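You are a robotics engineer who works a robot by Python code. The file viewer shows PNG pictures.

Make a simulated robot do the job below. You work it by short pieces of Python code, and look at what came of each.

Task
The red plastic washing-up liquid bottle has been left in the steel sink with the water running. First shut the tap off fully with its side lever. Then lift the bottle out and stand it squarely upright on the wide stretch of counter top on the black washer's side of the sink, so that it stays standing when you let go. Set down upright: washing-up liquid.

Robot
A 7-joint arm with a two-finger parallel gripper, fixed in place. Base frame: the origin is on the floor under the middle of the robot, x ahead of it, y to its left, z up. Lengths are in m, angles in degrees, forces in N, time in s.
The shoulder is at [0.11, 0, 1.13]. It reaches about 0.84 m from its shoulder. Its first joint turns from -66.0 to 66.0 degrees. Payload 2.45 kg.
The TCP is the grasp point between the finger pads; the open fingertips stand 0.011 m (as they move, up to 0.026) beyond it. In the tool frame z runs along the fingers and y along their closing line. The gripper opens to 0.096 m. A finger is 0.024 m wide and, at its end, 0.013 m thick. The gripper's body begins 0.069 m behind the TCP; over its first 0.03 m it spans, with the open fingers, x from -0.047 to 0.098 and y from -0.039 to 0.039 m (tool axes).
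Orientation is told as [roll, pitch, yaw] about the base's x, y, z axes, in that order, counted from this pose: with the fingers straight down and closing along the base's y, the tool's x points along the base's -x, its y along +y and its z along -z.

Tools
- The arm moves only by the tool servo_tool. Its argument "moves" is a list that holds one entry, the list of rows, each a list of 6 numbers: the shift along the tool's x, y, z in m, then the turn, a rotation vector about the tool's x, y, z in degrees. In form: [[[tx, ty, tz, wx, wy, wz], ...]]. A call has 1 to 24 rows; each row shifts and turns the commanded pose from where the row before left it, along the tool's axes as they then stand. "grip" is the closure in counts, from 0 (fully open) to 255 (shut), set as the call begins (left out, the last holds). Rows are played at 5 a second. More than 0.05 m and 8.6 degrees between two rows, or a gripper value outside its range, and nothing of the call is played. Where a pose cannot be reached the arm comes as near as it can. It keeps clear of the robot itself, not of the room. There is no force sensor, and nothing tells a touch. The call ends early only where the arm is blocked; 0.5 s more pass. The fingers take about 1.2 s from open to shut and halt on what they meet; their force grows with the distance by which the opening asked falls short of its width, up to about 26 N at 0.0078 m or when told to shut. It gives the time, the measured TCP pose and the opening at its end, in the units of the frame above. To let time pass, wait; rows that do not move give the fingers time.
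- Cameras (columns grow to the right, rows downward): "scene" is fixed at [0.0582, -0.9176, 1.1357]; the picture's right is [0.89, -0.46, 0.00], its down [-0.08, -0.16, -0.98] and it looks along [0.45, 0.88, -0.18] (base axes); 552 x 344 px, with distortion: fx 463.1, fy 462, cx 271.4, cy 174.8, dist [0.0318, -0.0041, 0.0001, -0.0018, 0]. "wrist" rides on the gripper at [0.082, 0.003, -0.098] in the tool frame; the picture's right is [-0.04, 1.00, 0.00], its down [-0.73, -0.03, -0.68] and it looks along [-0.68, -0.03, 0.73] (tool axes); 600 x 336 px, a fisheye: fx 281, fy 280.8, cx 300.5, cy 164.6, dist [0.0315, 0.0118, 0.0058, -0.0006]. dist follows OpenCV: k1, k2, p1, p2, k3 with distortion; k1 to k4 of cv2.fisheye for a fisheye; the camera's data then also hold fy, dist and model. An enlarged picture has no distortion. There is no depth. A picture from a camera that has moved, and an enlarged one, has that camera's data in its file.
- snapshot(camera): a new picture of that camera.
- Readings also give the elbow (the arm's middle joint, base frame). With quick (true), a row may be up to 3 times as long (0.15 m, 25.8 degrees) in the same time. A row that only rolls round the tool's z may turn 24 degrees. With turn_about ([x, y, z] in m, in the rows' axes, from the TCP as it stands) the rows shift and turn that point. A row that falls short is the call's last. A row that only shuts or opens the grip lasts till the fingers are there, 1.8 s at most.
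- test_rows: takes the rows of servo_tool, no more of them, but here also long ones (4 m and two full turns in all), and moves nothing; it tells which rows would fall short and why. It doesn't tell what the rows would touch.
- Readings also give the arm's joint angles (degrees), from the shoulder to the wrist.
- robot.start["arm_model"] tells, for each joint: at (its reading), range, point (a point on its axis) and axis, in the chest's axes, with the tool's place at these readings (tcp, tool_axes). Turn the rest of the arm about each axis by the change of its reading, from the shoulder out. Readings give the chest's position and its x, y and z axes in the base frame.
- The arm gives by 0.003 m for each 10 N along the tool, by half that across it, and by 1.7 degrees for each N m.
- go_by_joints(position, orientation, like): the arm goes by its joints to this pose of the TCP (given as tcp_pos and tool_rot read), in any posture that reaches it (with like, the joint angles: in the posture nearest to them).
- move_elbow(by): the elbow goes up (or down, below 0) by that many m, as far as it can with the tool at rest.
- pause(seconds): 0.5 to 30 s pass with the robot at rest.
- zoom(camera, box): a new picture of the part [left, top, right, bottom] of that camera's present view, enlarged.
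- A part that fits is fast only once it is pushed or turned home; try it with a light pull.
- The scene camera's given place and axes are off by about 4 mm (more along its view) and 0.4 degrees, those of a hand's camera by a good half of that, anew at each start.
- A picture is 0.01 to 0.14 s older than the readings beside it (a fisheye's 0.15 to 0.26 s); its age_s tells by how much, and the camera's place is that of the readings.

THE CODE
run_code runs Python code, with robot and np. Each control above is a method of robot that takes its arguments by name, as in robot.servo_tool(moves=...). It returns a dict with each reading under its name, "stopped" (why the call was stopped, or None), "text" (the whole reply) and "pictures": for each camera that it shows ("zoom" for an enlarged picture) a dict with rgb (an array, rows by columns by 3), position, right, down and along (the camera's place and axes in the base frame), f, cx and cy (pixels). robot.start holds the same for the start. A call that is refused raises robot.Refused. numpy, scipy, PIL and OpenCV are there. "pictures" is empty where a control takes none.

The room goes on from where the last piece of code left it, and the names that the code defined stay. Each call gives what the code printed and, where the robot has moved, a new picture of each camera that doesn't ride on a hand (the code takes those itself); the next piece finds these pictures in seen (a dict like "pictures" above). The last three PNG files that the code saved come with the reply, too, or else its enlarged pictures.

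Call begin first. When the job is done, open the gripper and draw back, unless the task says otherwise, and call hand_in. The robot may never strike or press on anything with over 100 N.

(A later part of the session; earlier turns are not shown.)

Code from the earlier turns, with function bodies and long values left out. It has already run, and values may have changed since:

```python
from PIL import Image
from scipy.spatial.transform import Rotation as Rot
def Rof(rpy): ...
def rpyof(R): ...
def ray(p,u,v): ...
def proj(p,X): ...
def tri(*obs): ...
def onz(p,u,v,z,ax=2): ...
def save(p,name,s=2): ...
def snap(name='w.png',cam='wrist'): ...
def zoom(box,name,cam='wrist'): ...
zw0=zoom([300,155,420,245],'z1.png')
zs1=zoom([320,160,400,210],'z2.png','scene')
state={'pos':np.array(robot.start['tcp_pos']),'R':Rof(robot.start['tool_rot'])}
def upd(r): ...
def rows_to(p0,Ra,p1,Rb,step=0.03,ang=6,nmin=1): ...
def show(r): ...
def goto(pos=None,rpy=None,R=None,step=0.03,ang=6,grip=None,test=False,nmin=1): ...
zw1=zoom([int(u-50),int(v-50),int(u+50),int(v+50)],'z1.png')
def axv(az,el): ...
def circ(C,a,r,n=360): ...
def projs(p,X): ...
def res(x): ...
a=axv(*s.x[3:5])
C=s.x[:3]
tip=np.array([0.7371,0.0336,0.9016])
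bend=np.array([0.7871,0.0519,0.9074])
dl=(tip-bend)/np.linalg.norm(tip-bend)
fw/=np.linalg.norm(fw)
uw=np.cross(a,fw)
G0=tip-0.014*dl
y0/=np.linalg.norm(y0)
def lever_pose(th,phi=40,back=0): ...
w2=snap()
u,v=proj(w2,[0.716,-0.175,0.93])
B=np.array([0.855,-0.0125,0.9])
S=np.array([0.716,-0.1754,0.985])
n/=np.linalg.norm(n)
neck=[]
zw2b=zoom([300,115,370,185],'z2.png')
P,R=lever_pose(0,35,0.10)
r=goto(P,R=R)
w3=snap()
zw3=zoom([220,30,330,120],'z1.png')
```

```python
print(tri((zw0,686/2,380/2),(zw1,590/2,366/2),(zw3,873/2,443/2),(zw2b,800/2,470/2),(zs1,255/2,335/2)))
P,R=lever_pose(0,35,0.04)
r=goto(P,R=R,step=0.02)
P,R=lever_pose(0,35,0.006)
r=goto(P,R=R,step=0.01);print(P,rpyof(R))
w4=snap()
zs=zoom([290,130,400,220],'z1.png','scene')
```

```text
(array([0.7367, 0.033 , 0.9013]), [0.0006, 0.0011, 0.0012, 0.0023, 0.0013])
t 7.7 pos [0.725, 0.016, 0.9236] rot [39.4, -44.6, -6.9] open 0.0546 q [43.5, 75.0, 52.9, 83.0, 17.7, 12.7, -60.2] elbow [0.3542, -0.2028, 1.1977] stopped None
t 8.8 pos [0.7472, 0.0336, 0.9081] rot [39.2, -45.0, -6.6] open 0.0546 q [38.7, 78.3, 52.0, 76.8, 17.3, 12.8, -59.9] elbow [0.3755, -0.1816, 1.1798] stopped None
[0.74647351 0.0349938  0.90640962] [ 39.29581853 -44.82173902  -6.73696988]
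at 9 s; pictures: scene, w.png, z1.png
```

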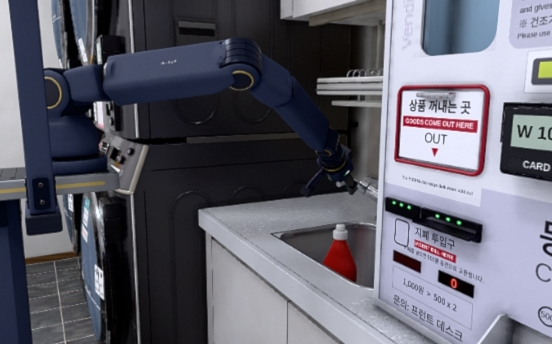

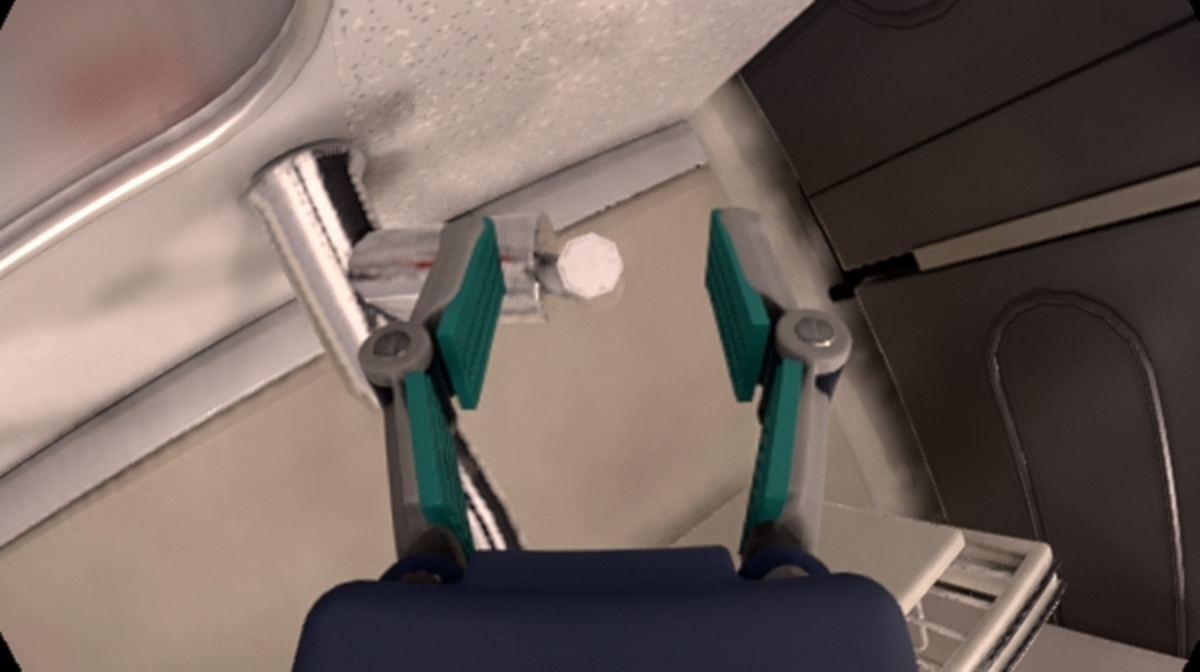

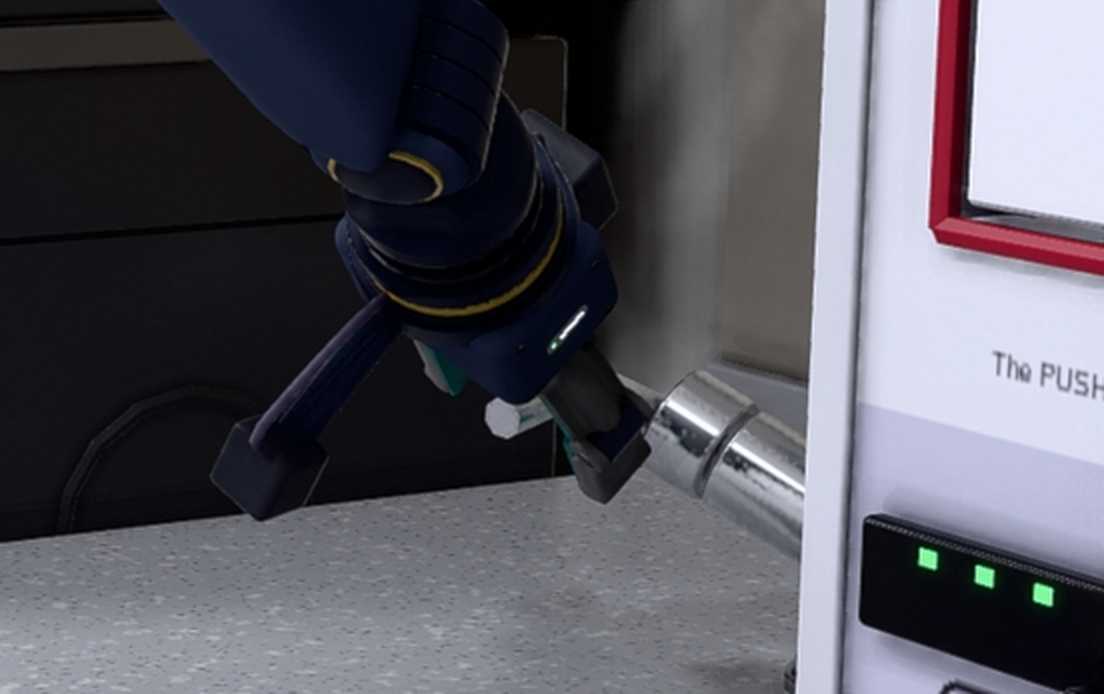

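```python
def raw(rows,grip=None,**kw):
    if grip is not None: kw['grip']=grip
    r=robot.servo_tool(moves=[rows],**kw);upd(r);show(r);return r
raw([[0,-0.0025,0,0,0,0]])
raw([[0,0,0,0,0,0]],grip=255)
raw([[0,0,0,0,0,0]]*2)
TH=0
P,R=lever_pose(0,35,0.006);off=state['pos']-P;print('off',off)
w5=snap('w0.png')
def turn(th1,phi0=35,phi1=35,dth=2.5):
    global TH
    n=int(np.ceil(abs(th1-TH)/dth));rows=[]
    for i in range(n):
        Pa,Ra=lever_pose(TH+(th1-TH)*i/n,phi0+(phi1-phi0)*i/n,0.006);Pb,Rb=lever_pose(TH+(th1-TH)*(i+1)/n,phi0+(phi1-phi0)*(i+1)/n,0.006)
        rows+=rows_to(Pa,Ra,Pb,Rb)
    r=raw(rows);TH=th1
    e=state['pos']-Pb-off
    t=np.radians(TH);tang=uw*np.cos(t)-fw*np.sin(t);rad=fw*np.cos(t)+uw*np.sin(t)
    print('TH',TH,'err mm tang/rad/ax',(1000*np.array([e@tang,e@rad,e@a])).round(1),'rot err',np.degrees(Rot.from_matrix(Rb.T@state['R']).as_rotvec()).round(1))
turn(5)
w6=snap()
zs=zoom([290,130,400,220],'z1.png','scene')
```

```text
t 9.4 pos [0.7478, 0.0325, 0.9067] rot [39.2, -45.0, -6.7] open 0.0546 q [38.7, 78.6, 51.9, 76.3, 17.2, 13.1, -60.0] elbow [0.3733, -0.1826, 1.1771] stopped None
t 10.8 pos [0.7467, 0.0326, 0.9061] rot [39.3, -45.0, -6.6] open 0.014 q [38.6, 78.6, 51.9, 76.3, 17.2, 13.2, -60.0] elbow [0.3733, -0.1826, 1.1771] stopped None
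t 11.3 pos [0.7468, 0.0326, 0.9061] rot [39.3, -45.0, -6.6] open 0.014 q [38.6, 78.6, 52.0, 76.3, 17.2, 13.2, -60.1] elbow [0.3733, -0.1826, 1.1771] stopped None
off [ 0.00032649 -0.0023938  -0.00030962]
t 12.0 pos [0.7484, 0.0323, 0.9105] rot [38.4, -44.4, -5.9] open 0.014 q [37.8, 77.5, 50.7, 75.8, 17.3, 14.2, -58.9] elbow [0.3758, -0.1761, 1.1812] stopped None
TH 5 err mm tang/rad/ax [-1.7 -0.9  0.9] rot err [-0.   0.7  0.2]
at 12 s; pictures: scene, w0.png, w.png, z1.png
```

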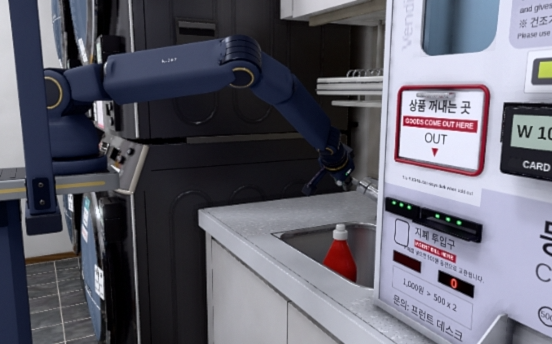

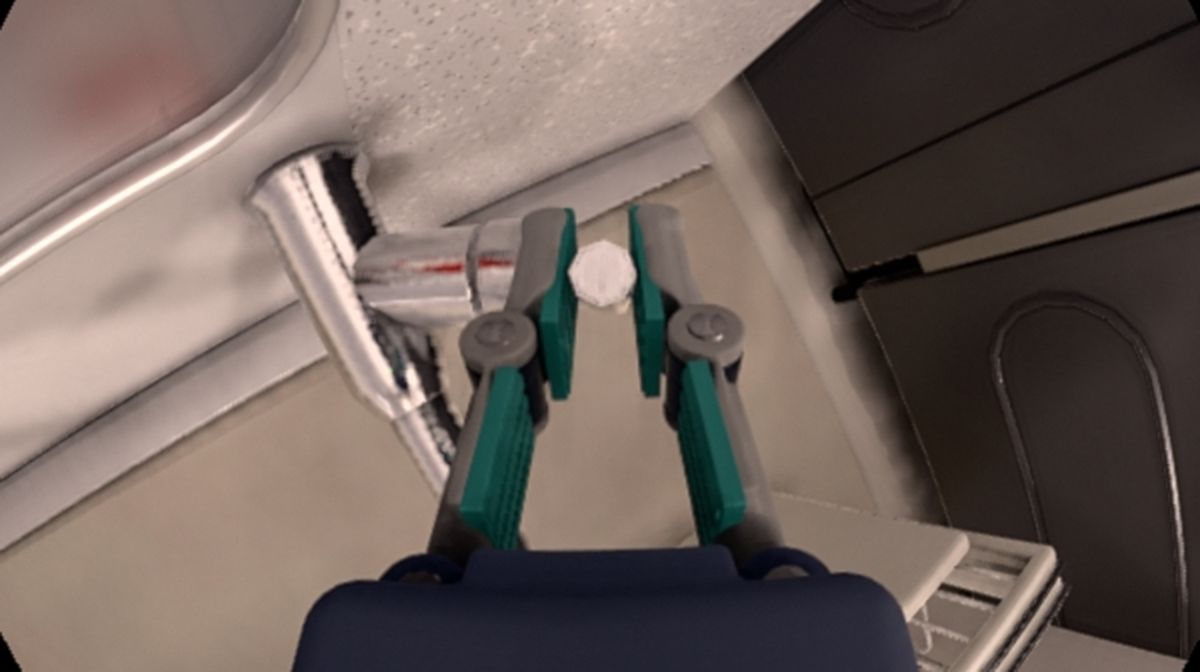

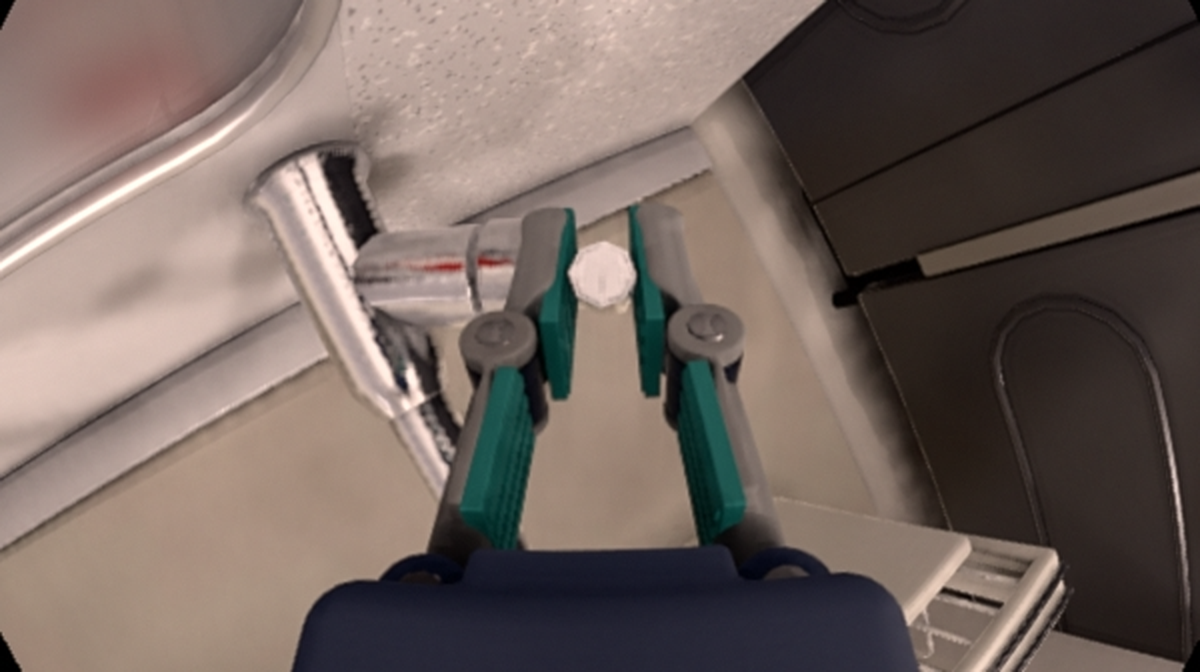

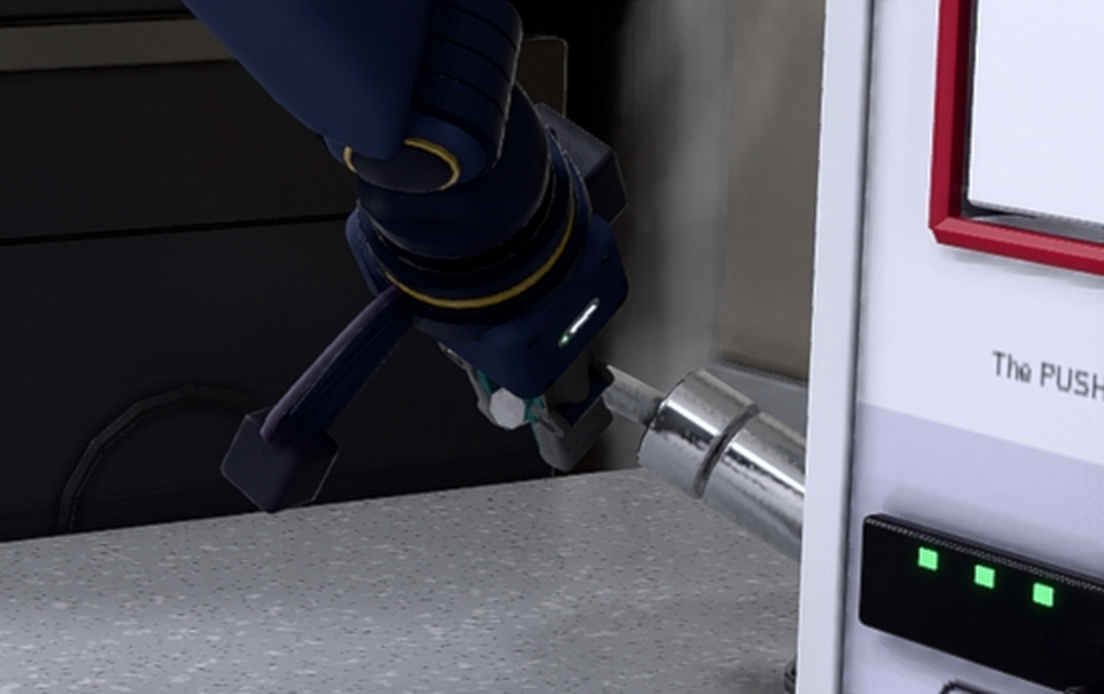

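```python
turn(10)
turn(15,35,37)
w7=snap('w0.png')
zs=zoom([290,130,400,220],'z1.png','scene')
```

```text
t 13.1 pos [0.7496, 0.0303, 0.9155] rot [37.7, -45.1, -5.5] open 0.014 q [37.8, 76.7, 50.6, 75.9, 17.3, 14.0, -58.7] elbow [0.3739, -0.1778, 1.1884] stopped None
TH 10 err mm tang/rad/ax [-2.3 -0.2  1. ] rot err [ 0.1  0.4 -0.1]
t 13.8 pos [0.7522, 0.0294, 0.9199] rot [35.9, -43.9, -3.2] open 0.014 q [35.8, 74.7, 47.9, 73.9, 17.4, 17.0, -56.5] elbow [0.3752, -0.1693, 1.1976] stopped None
TH 15 err mm tang/rad/ax [-3.5 -0.9  1. ] rot err [ 0.   0.4 -0.3]
at 14 s; pictures: scene, w0.png, z1.png
```

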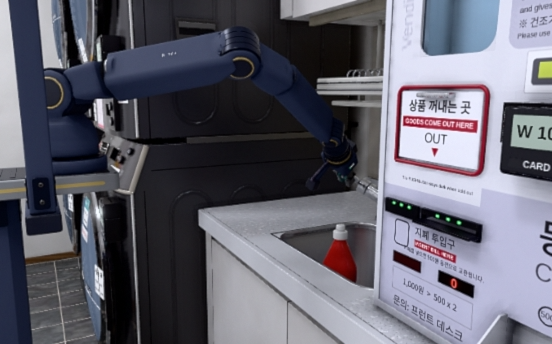

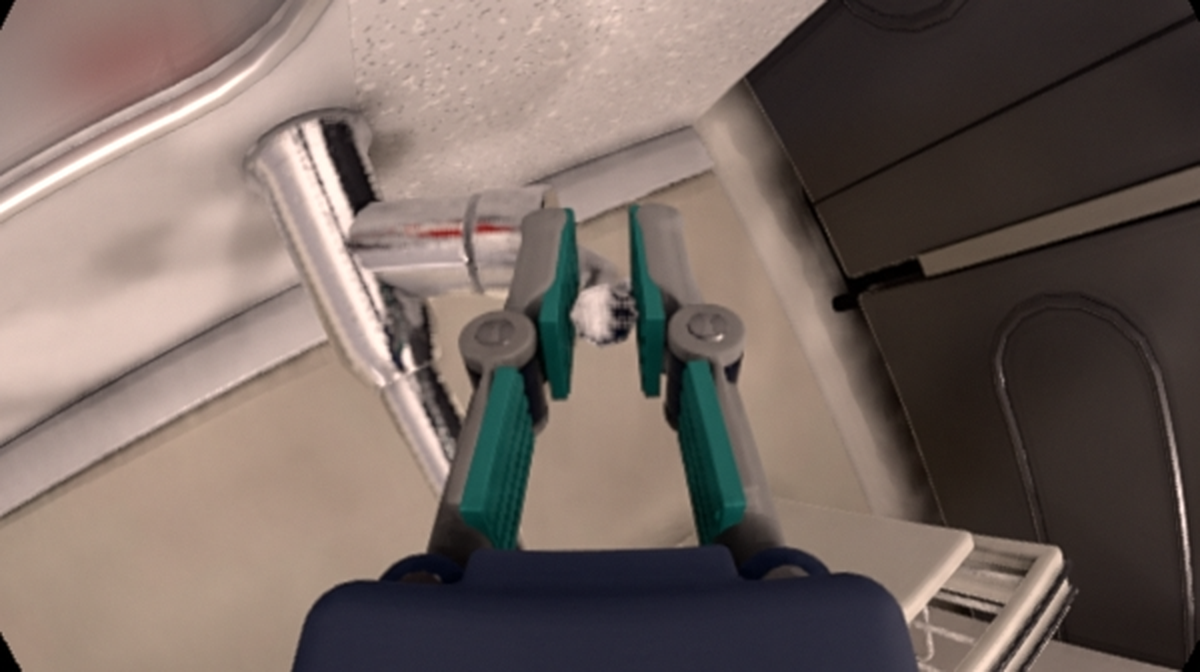

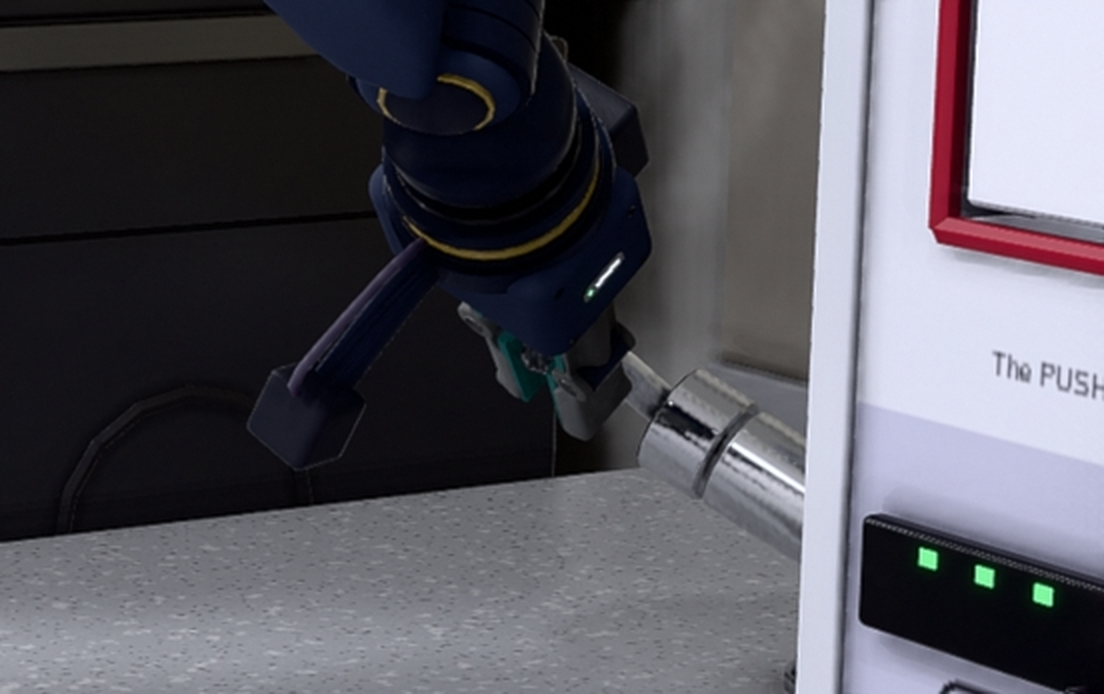

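```python
raw([[0,0,0,0,0,0]],grip=110)
raw([[0,0,-0.025,0,0,0]]*3)
P,R=lever_pose(0,35,0.10)
r=goto(P,R=R)
w8=snap()
zw8=zoom([220,40,330,130],'z1.png')
zs8=zoom([320,150,400,200],'z2.png','scene')
for th in (10,15,20,25,30):
    Q=Rot.from_rotvec(a*np.radians(th)).as_matrix();print(th,proj(zw8,C+Q@(tip-C))*2,proj(zs8,C+Q@(tip-C))*2)
```

```text
t 15.3 pos [0.7532, 0.027, 0.9231] rot [35.8, -44.4, -3.4] open 0.0549 q [36.1, 74.3, 48.0, 74.3, 17.5, 16.6, -56.5] elbow [0.3792, -0.1713, 1.199] stopped None
t 16.5 pos [0.709, -0.0137, 0.9676] rot [35.7, -44.3, -3.5] open 0.0549 q [47.2, 66.3, 51.5, 87.0, 17.7, 17.0, -57.4] elbow [0.3319, -0.2045, 1.2447] stopped None
t 17.1 pos [0.6891, -0.0189, 0.9565] rot [39.3, -44.7, -6.5] open 0.0549 q [52.7, 69.6, 55.4, 92.0, 17.5, 14.1, -61.0] elbow [0.3173, -0.2306, 1.2254] stopped None
10 [922.93706721 590.56696465] [289.20369206 409.87632479]
15 [930.33742371 703.23189242] [309.61457223 375.48735207]
20 [938.30560369 811.37197174] [331.12377031 341.27162638]
25 [946.68688662 913.45478799] [353.53815896 307.54110612]
30 [ 955.32892644 1008.22089579] [376.65437923 274.60361832]
at 17 s; pictures: scene, w.png, z1.png, z2.png
```

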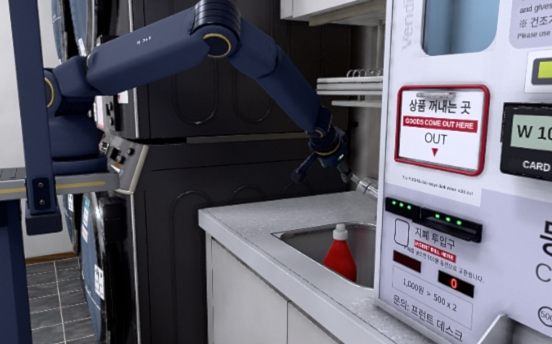

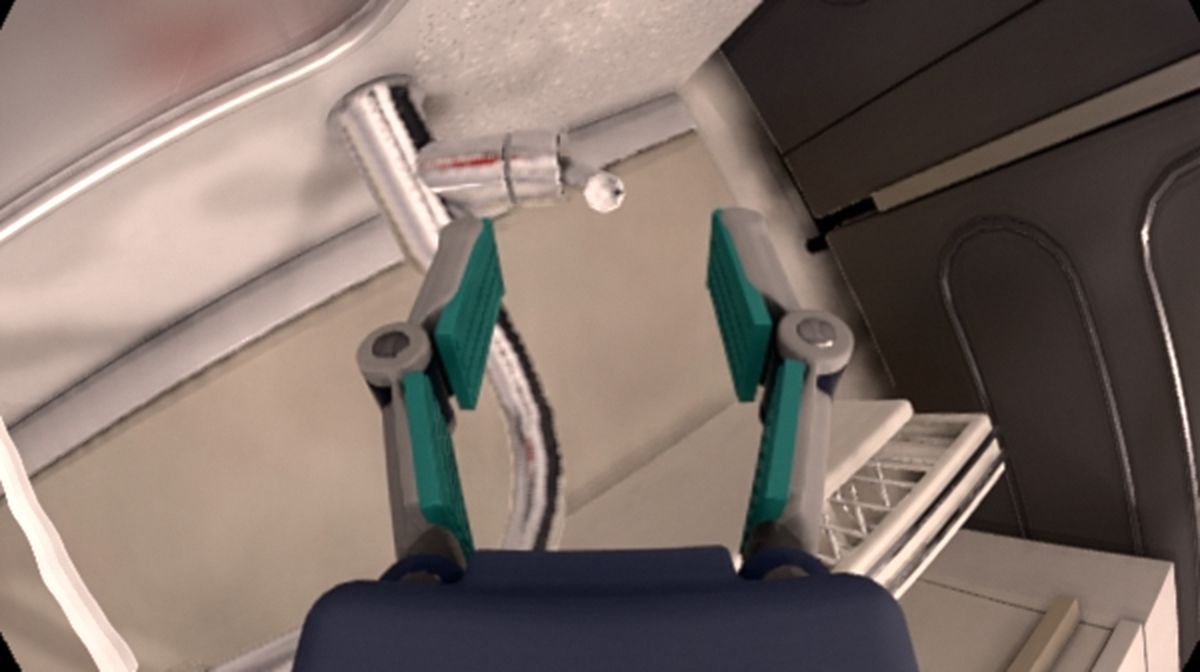

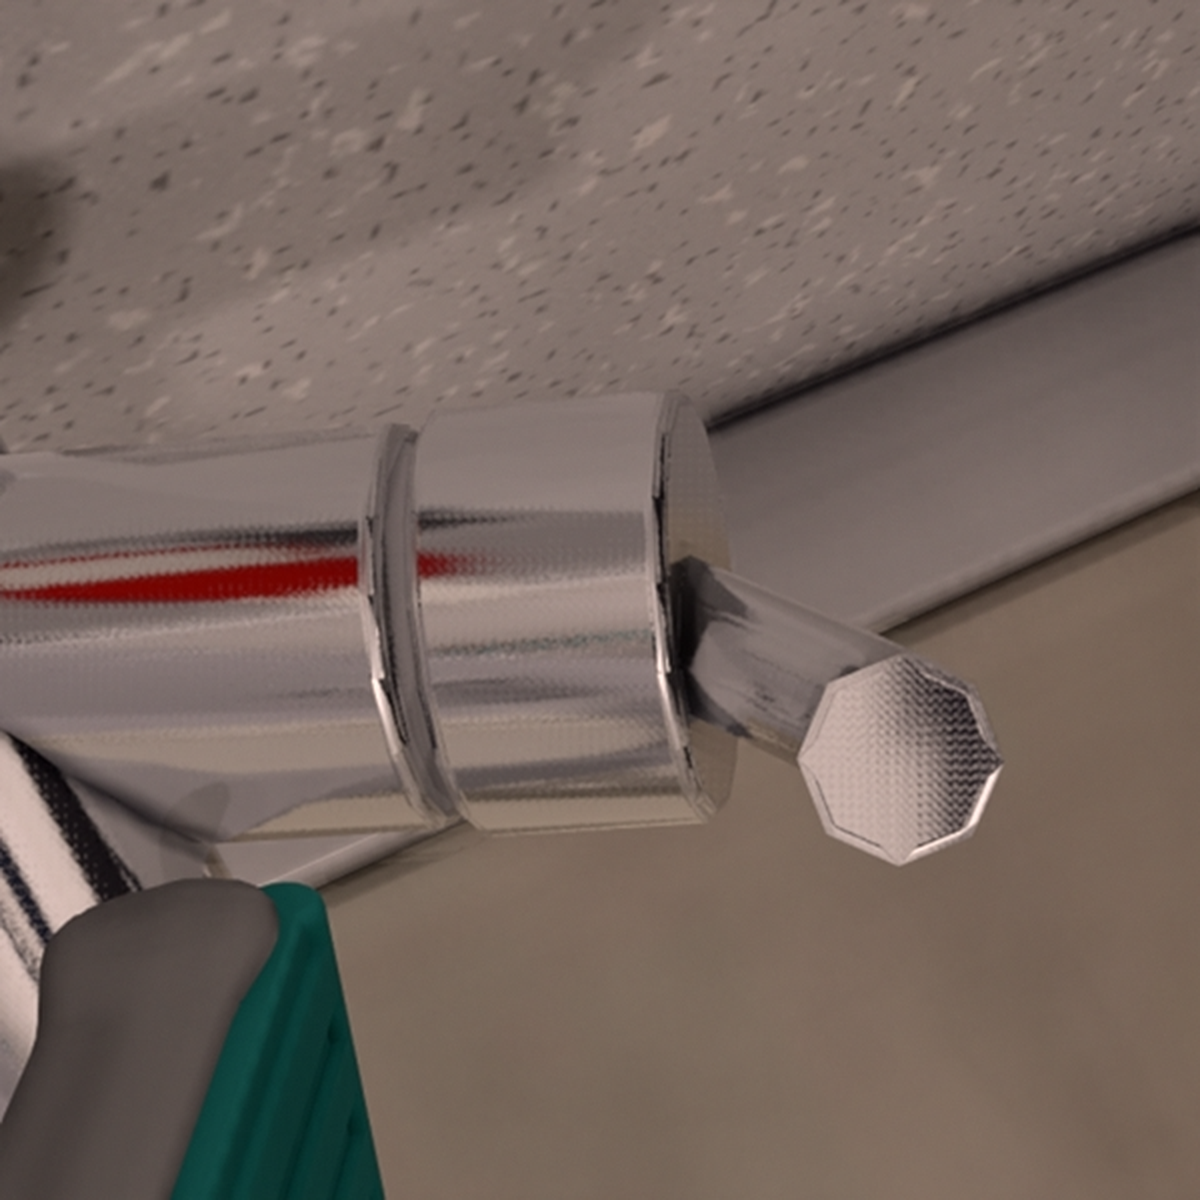

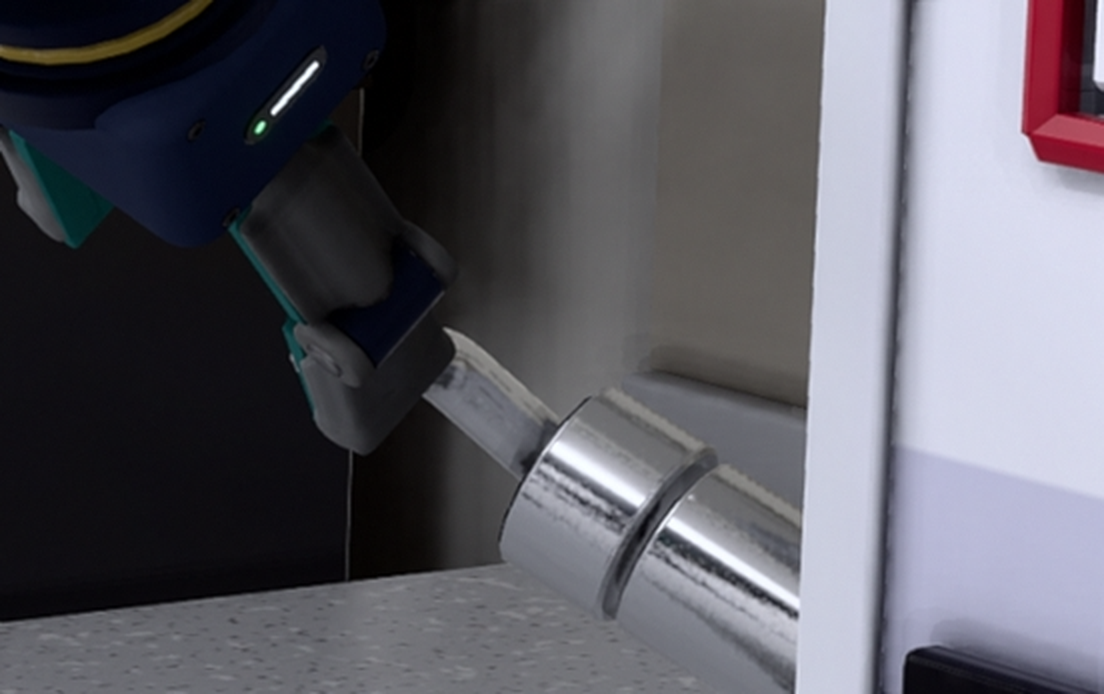

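```python
im=np.hstack([w3['rgb'][190:336,0:110],w8['rgb'][190:336,0:110]])
Image.fromarray(im).resize((1100,730),Image.LANCZOS).save('c.png')
for nm,w in (('before',w3),('after',w8)):
    g=w['rgb'][:,:,2].astype(int)
    print(nm,[int((g[v,0:90]>195).sum()) for v in range(250,325,6)])
```

```text
before [13, 13, 13, 13, 13, 14, 15, 16, 15, 15, 16, 16, 17]
after [15, 16, 16, 16, 16, 17, 19, 19, 18, 19, 19, 20, 16]
at 17 s; pictures: c.png
```

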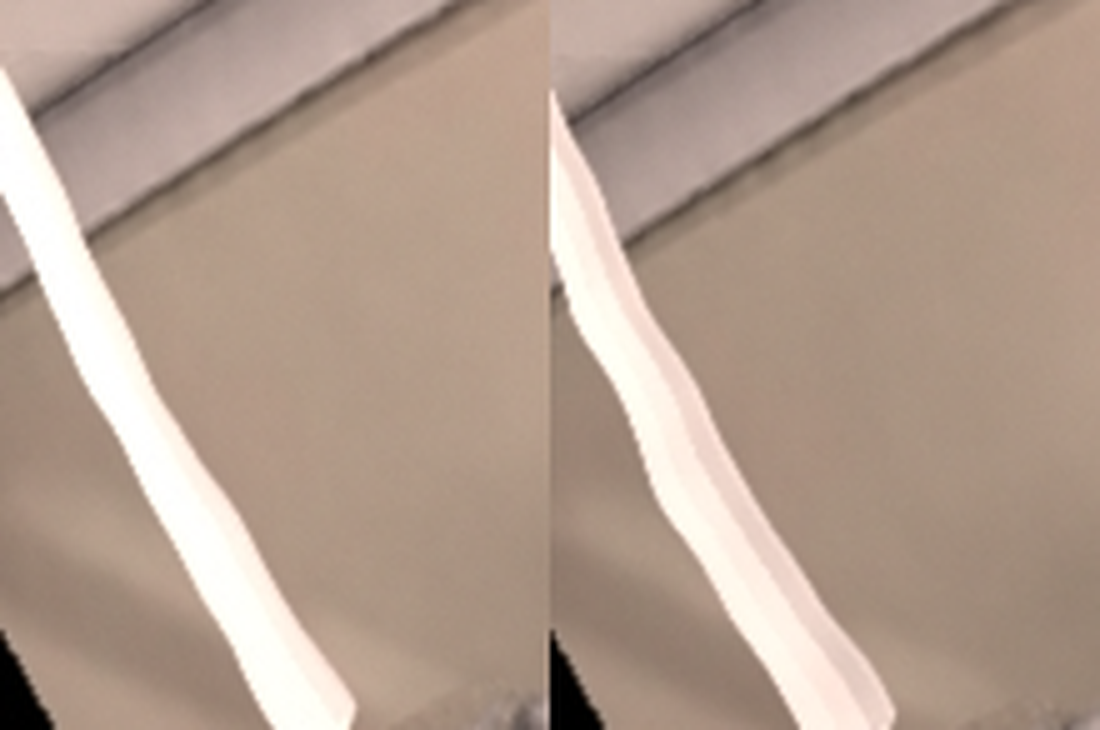

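```python
a=axv(np.radians(120),np.radians(29))
tip=np.array([0.7367,0.033,0.9005])
fw=np.array([-0.866,-0.5,0]);fw-=a*(fw@a);fw/=np.linalg.norm(fw);uw=np.cross(a,fw)
dl=(tip-bend)/np.linalg.norm(tip-bend);G0=tip-0.012*dl-0.0015*a
y0=a-(a@dl)*dl*0.7;y0/=np.linalg.norm(y0)
def lever_angle(p,u,v):
    ths=np.arange(-90,60,0.25);e=[np.linalg.norm(proj(p,C+Rot.from_rotvec(a*np.radians(t)).apply(tip-C))-[u,v]) for t in ths]
    return ths[np.argmin(e)],round(min(e),1)
print(lever_angle(zw8,450,381),lever_angle(zw3,873/2,443/2))
TH=18.5
P,R=lever_pose(TH,45,0.05);goto(P,R=R,step=0.02)
P,R=lever_pose(TH,45,0.008);goto(P,R=R,step=0.01);print(P)
w9=snap('w0.png')
```

```text
(np.float64(18.25), np.float64(1.5)) (np.float64(-0.25), np.float64(6.8))
t 18.3 pos [0.7341, -0.0017, 0.954] rot [36.9, -37.0, 2.2] open 0.0549 q [36.2, 69.1, 42.9, 68.4, 15.5, 35.6, -49.7] elbow [0.3713, -0.1655, 1.2278] stopped None
t 19.8 pos [0.7533, 0.0239, 0.927] rot [36.9, -37.0, 2.3] open 0.0549 q [31.2, 73.8, 41.9, 62.6, 15.1, 34.7, -49.1] elbow [0.392, -0.1485, 1.1998] stopped None
[0.75365398 0.02316687 0.92680309]
at 20 s; pictures: scene, w0.png
```

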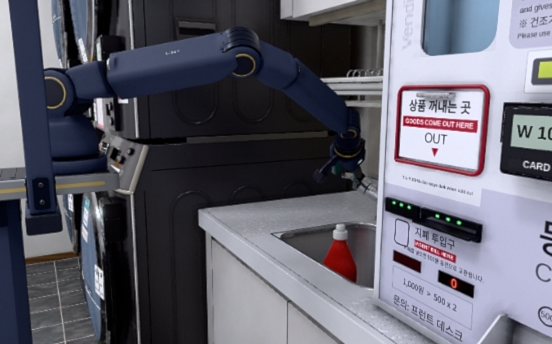

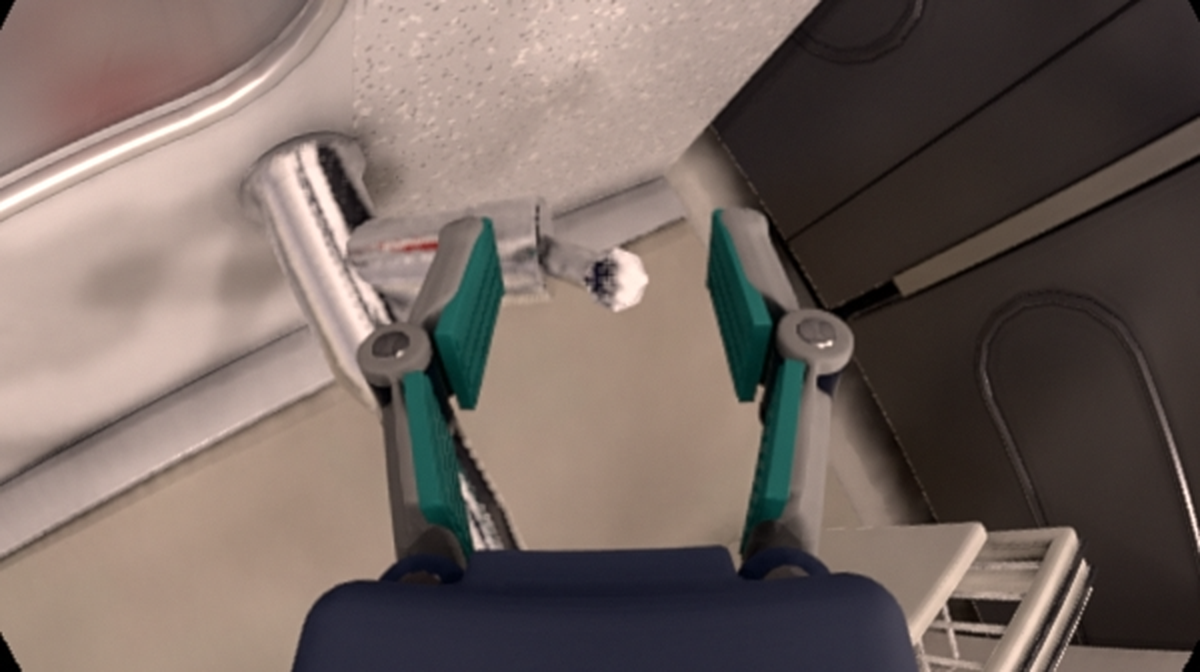

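```python
raw([[0,0.002,0.002,0,0,0]])
raw([[0,0,0,0,0,0]],grip=255)
P,R=lever_pose(TH,45,0.006);off=state['pos']-P;print('off',off)
turn(10,45,41)
turn(0,41,36)
w10=snap('w0.png')
turn(-8,36,34)
w11=snap()
```

```text
t 20.5 pos [0.7536, 0.0257, 0.9264] rot [36.9, -37.1, 2.2] open 0.0549 q [30.9, 73.8, 41.9, 62.6, 15.1, 34.4, -48.9] elbow [0.3888, -0.1459, 1.1984] stopped None
t 21.8 pos [0.7536, 0.0253, 0.9259] rot [36.4, -36.7, 1.5] open 0.0148 q [30.7, 73.2, 41.3, 63.4, 15.2, 33.4, -47.9] elbow [0.3872, -0.1465, 1.2033] stopped None
off [-0.00097177  0.00090157  0.00037791]
t 22.9 pos [0.75, 0.026, 0.9199] rot [38.7, -40.3, -2.9] open 0.0145 q [34.9, 74.7, 46.1, 70.0, 16.9, 24.6, -53.1] elbow [0.3792, -0.1656, 1.1976] stopped None
TH 10 err mm tang/rad/ax [ 4.4  0.6 -0.8] rot err [ 1.5 -1.1  0.7]
t 24.0 pos [0.7447, 0.0302, 0.9098] rot [42.6, -43.9, -8.1] open 0.0139 q [39.6, 79.4, 52.7, 75.0, 17.4, 16.8, -59.8] elbow [0.3721, -0.1856, 1.1728] stopped None
TH 0 err mm tang/rad/ax [ 5.7  1.  -0.2] rot err [ 1.6 -1.4  0.7]
t 25.7 pos [0.7423, 0.0347, 0.9004] rot [44.4, -45.0, -9.7] open 0.0139 q [41.0, 82.6, 55.3, 76.0, 16.9, 14.5, -62.8] elbow [0.3687, -0.1922, 1.1566] stopped None
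TH -8 err mm tang/rad/ax [ 5.6  0.7 -0.2] rot err [ 1.2 -1.   0.5]
at 26 s; pictures: scene, w0.png, w.png
```

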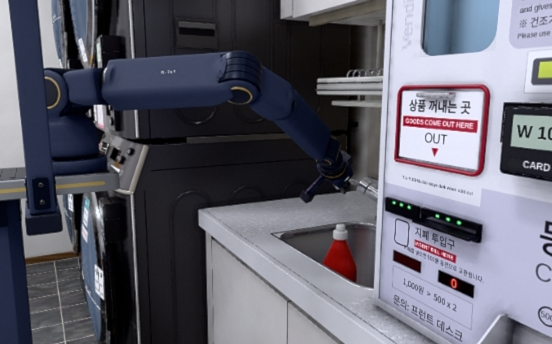

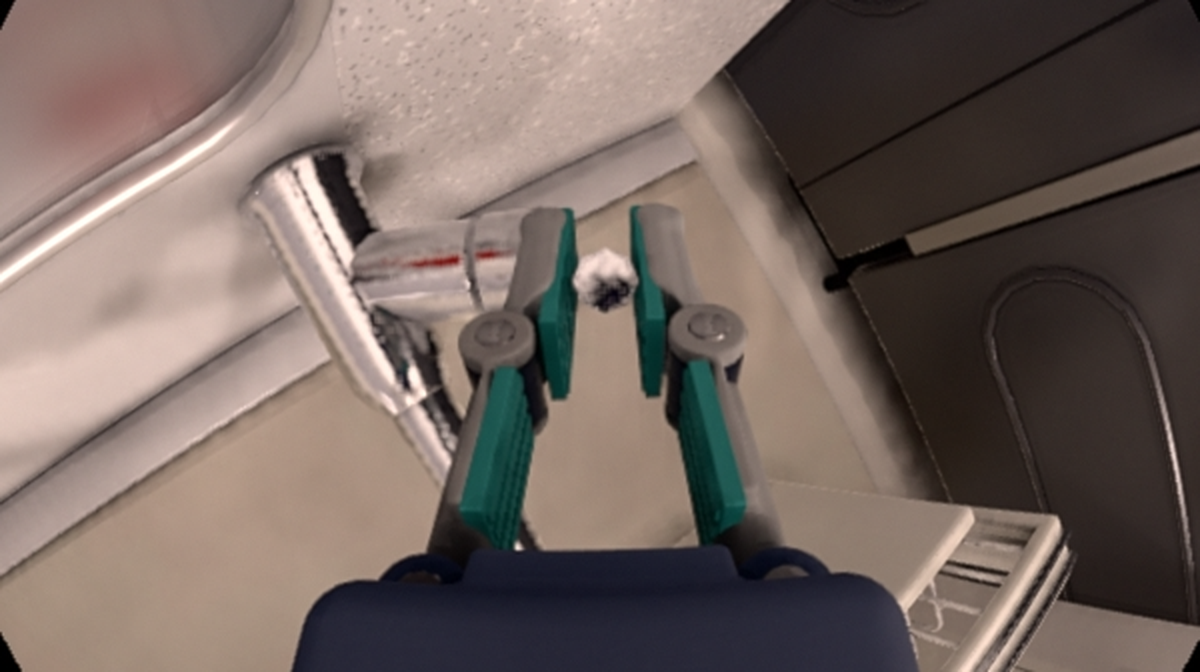

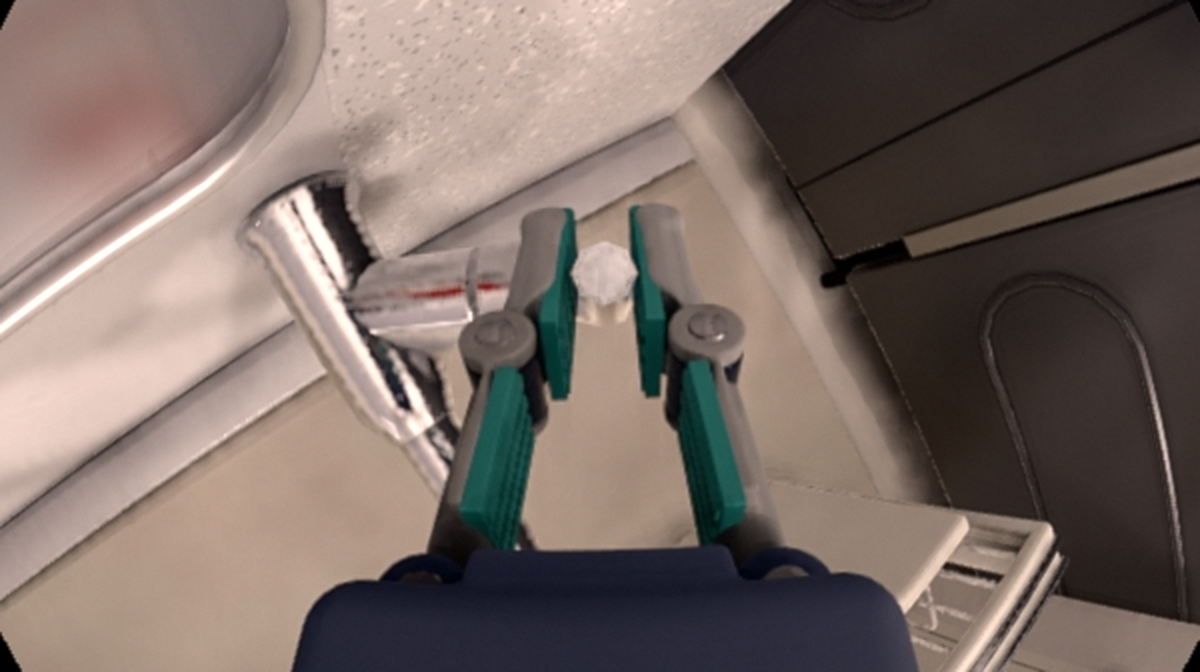

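```python
def lag():
    Pb,Rb=lever_pose(TH,34,0.006);e=state['pos']-Pb-off;t=np.radians(TH)
    return 1000*e@(uw*np.cos(t)-fw*np.sin(t))
ims=[]
for th in (-12,-16,-20,-24,-28):
    turn(th,34,34,dth=2)
    w=robot.snapshot(camera='wrist')['pictures']['wrist'];ims.append(w['rgb'][70:220,200:400])
    if lag()>8.5: break
Image.fromarray(np.hstack(ims)).resize((300*len(ims),225),Image.LANCZOS).save('c.png')
w12=snap()
zs=zoom([290,140,400,230],'z1.png','scene')
```

```text
t 26.2 pos [0.7427, 0.0357, 0.8978] rot [44.7, -44.9, -10.0] open 0.0138 q [40.9, 83.2, 55.4, 75.9, 16.9, 14.2, -62.9] elbow [0.3682, -0.1976, 1.1483] stopped None
TH -12 err mm tang/rad/ax [ 8.  -0.1 -0.9] rot err [ 1.3 -1.1  0.5]
t 27.2 pos [0.742, 0.0396, 0.8908] rot [45.0, -44.6, -10.0] open 0.0138 q [40.6, 84.1, 55.4, 75.4, 16.7, 14.3, -63.2] elbow [0.3713, -0.1915, 1.1473] stopped None
TH -16 err mm tang/rad/ax [ 5.1  0.  -1. ] rot err [ 1.2 -0.9  0.6]
t 27.9 pos [0.7421, 0.0432, 0.8854] rot [45.3, -44.4, -9.9] open 0.0138 q [40.1, 84.9, 55.4, 74.6, 16.6, 14.8, -63.3] elbow [0.3713, -0.1908, 1.1449] stopped None
TH -20 err mm tang/rad/ax [ 3.7 -0.1 -0.9] rot err [ 1.1 -0.7  0.6]
t 28.9 pos [0.744, 0.0458, 0.8804] rot [46.0, -44.6, -10.3] open 0.0138 q [40.1, 86.3, 56.1, 74.0, 16.3, 14.7, -64.2] elbow [0.3725, -0.1925, 1.1375] stopped None
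TH -24 err mm tang/rad/ax [ 3.1 -1.2 -2.2] rot err [ 0.8 -1.   0.6]
t 29.6 pos [0.7431, 0.0475, 0.8782] rot [46.1, -44.6, -10.3] open 0.0138 q [39.8, 86.7, 56.1, 73.6, 16.2, 14.7, -64.3] elbow [0.3737, -0.1928, 1.1307] stopped None
TH -28 err mm tang/rad/ax [ 5.5 -0.3 -1.5] rot err [ 1.  -1.   0.5]
at 30 s; pictures: scene, c.png, w.png, z1.png
```

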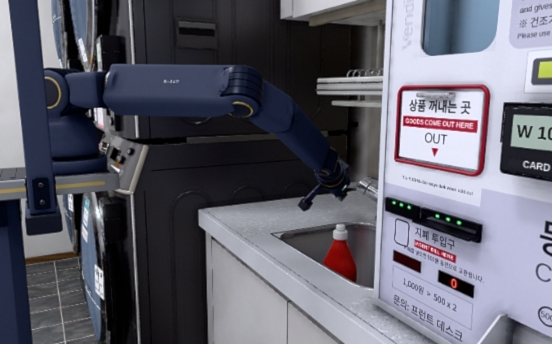

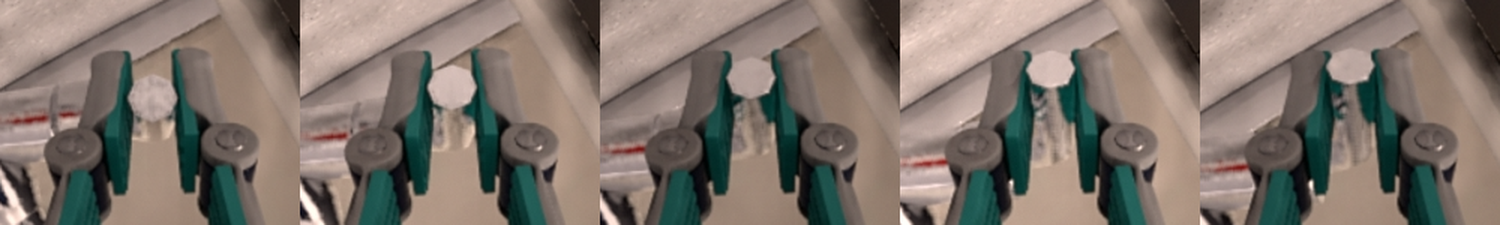

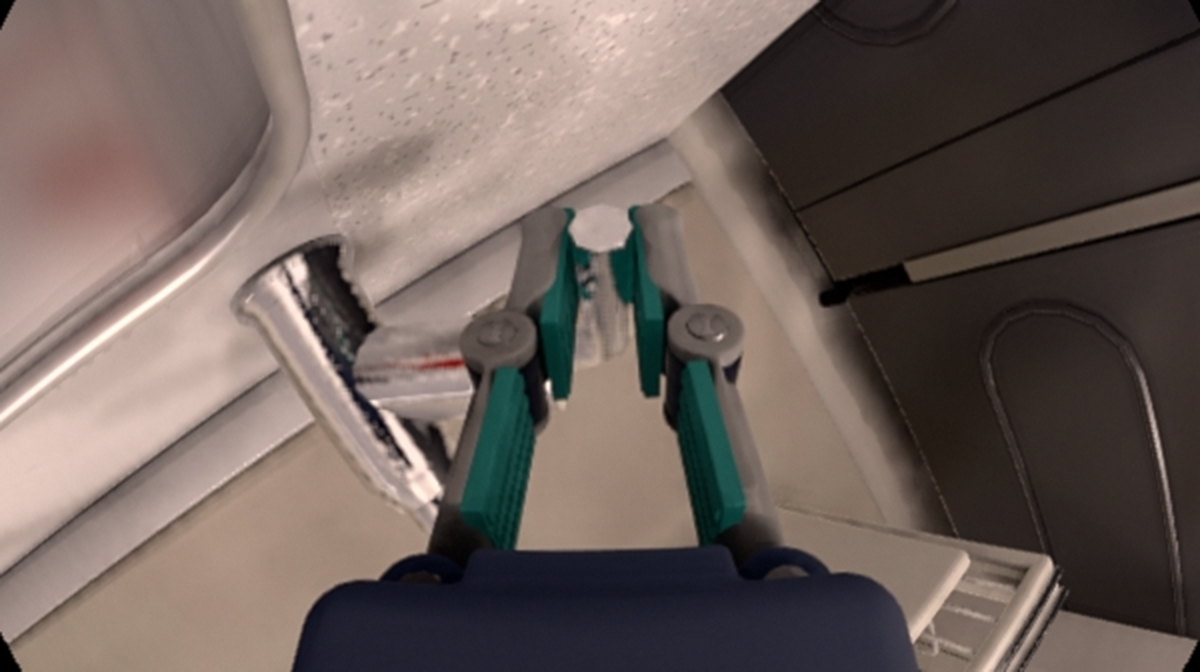

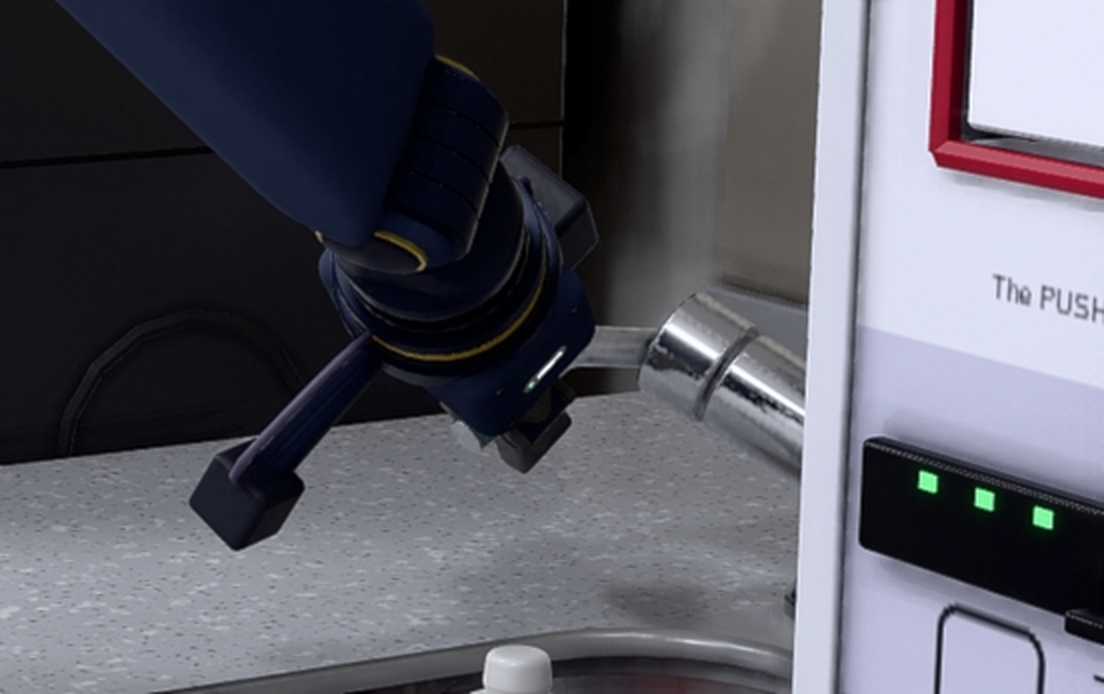

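```python
print(lever_angle(w12,300,114))
def tipv(w):
    g=w['rgb'][90:160,296:305].astype(float).mean((1,2));return g
print('cam z',w12['position'])
ims=[];ws=[]
for th in (-31,-34,-37):
    turn(th,34,34,dth=1.5)
    w=robot.snapshot(camera='wrist')['pictures']['wrist'];ims.append(w['rgb'][70:220,200:400]);ws.append(w)
    if lag()>8.5: break
Image.fromarray(np.hstack(ims)).resize((400*len(ims),300),Image.LANCZOS).save('c.png')
w13=snap()
zs=zoom([290,140,400,230],'z1.png','scene')
```

```text
(np.float64(-28.5), np.float64(2.5))
cam z [ 6.240e-01 -5.000e-04  8.711e-01]
t 30.2 pos [0.7431, 0.0474, 0.8781] rot [46.5, -44.5, -10.2] open 0.0138 q [39.7, 86.8, 56.1, 73.1, 16.2, 15.5, -64.2] elbow [0.3729, -0.1896, 1.1336] stopped None
TH -31 err mm tang/rad/ax [ 9.3 -0.6 -1.7] rot err [ 0.6 -0.9  0.5]
at 30 s; pictures: scene, c.png, w.png, z1.png
```

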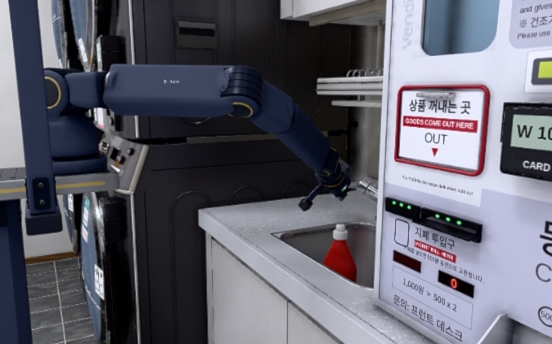

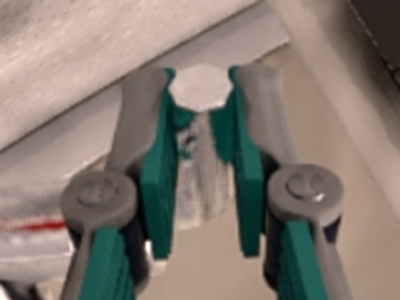

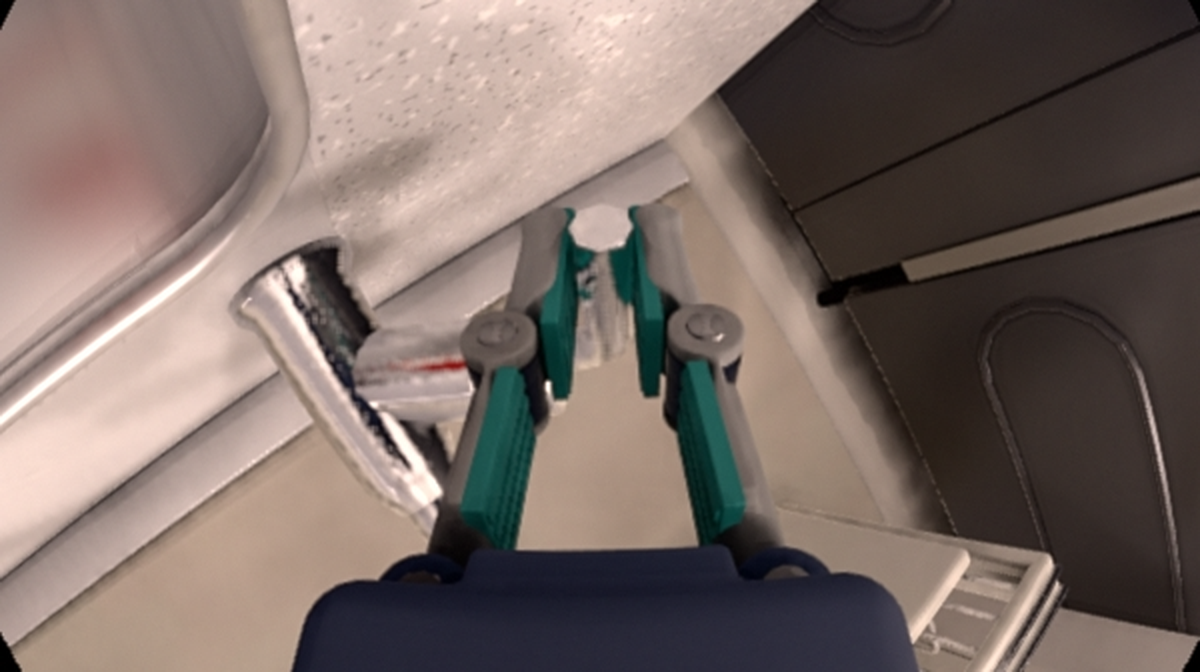

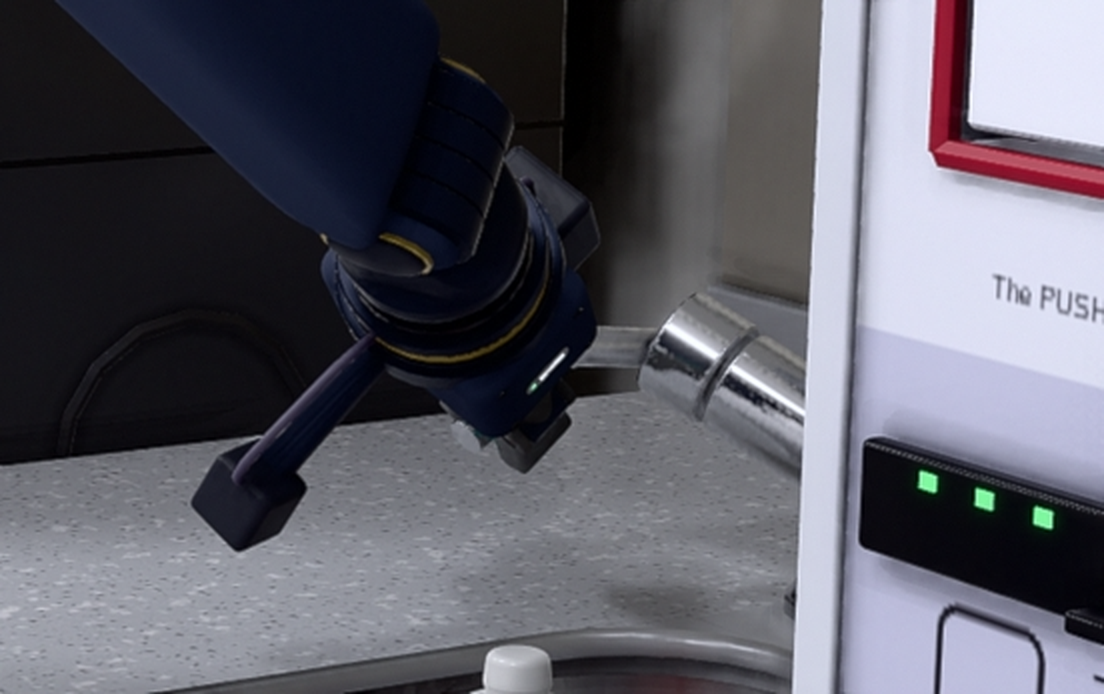

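```python
turn(-33,34,34,dth=1)
w14=snap('w0.png')
zsb=zoom([290,140,400,230],'z1.png','scene')
print(np.abs(zsb['rgb'][160:190,295:330].astype(int)-zs['rgb'][160:190,295:330]).mean())
```

```text
t 30.9 pos [0.7431, 0.0474, 0.8781] rot [46.7, -44.5, -10.3] open 0.0138 q [39.7, 86.9, 56.1, 73.0, 16.2, 15.6, -64.2] elbow [0.374, -0.1862, 1.1302] stopped None
TH -33 err mm tang/rad/ax [11.9 -0.9 -1.6] rot err [ 0.6 -1.   0.5]
1.480952380952381
at 31 s; pictures: scene, w0.png, z1.png
```

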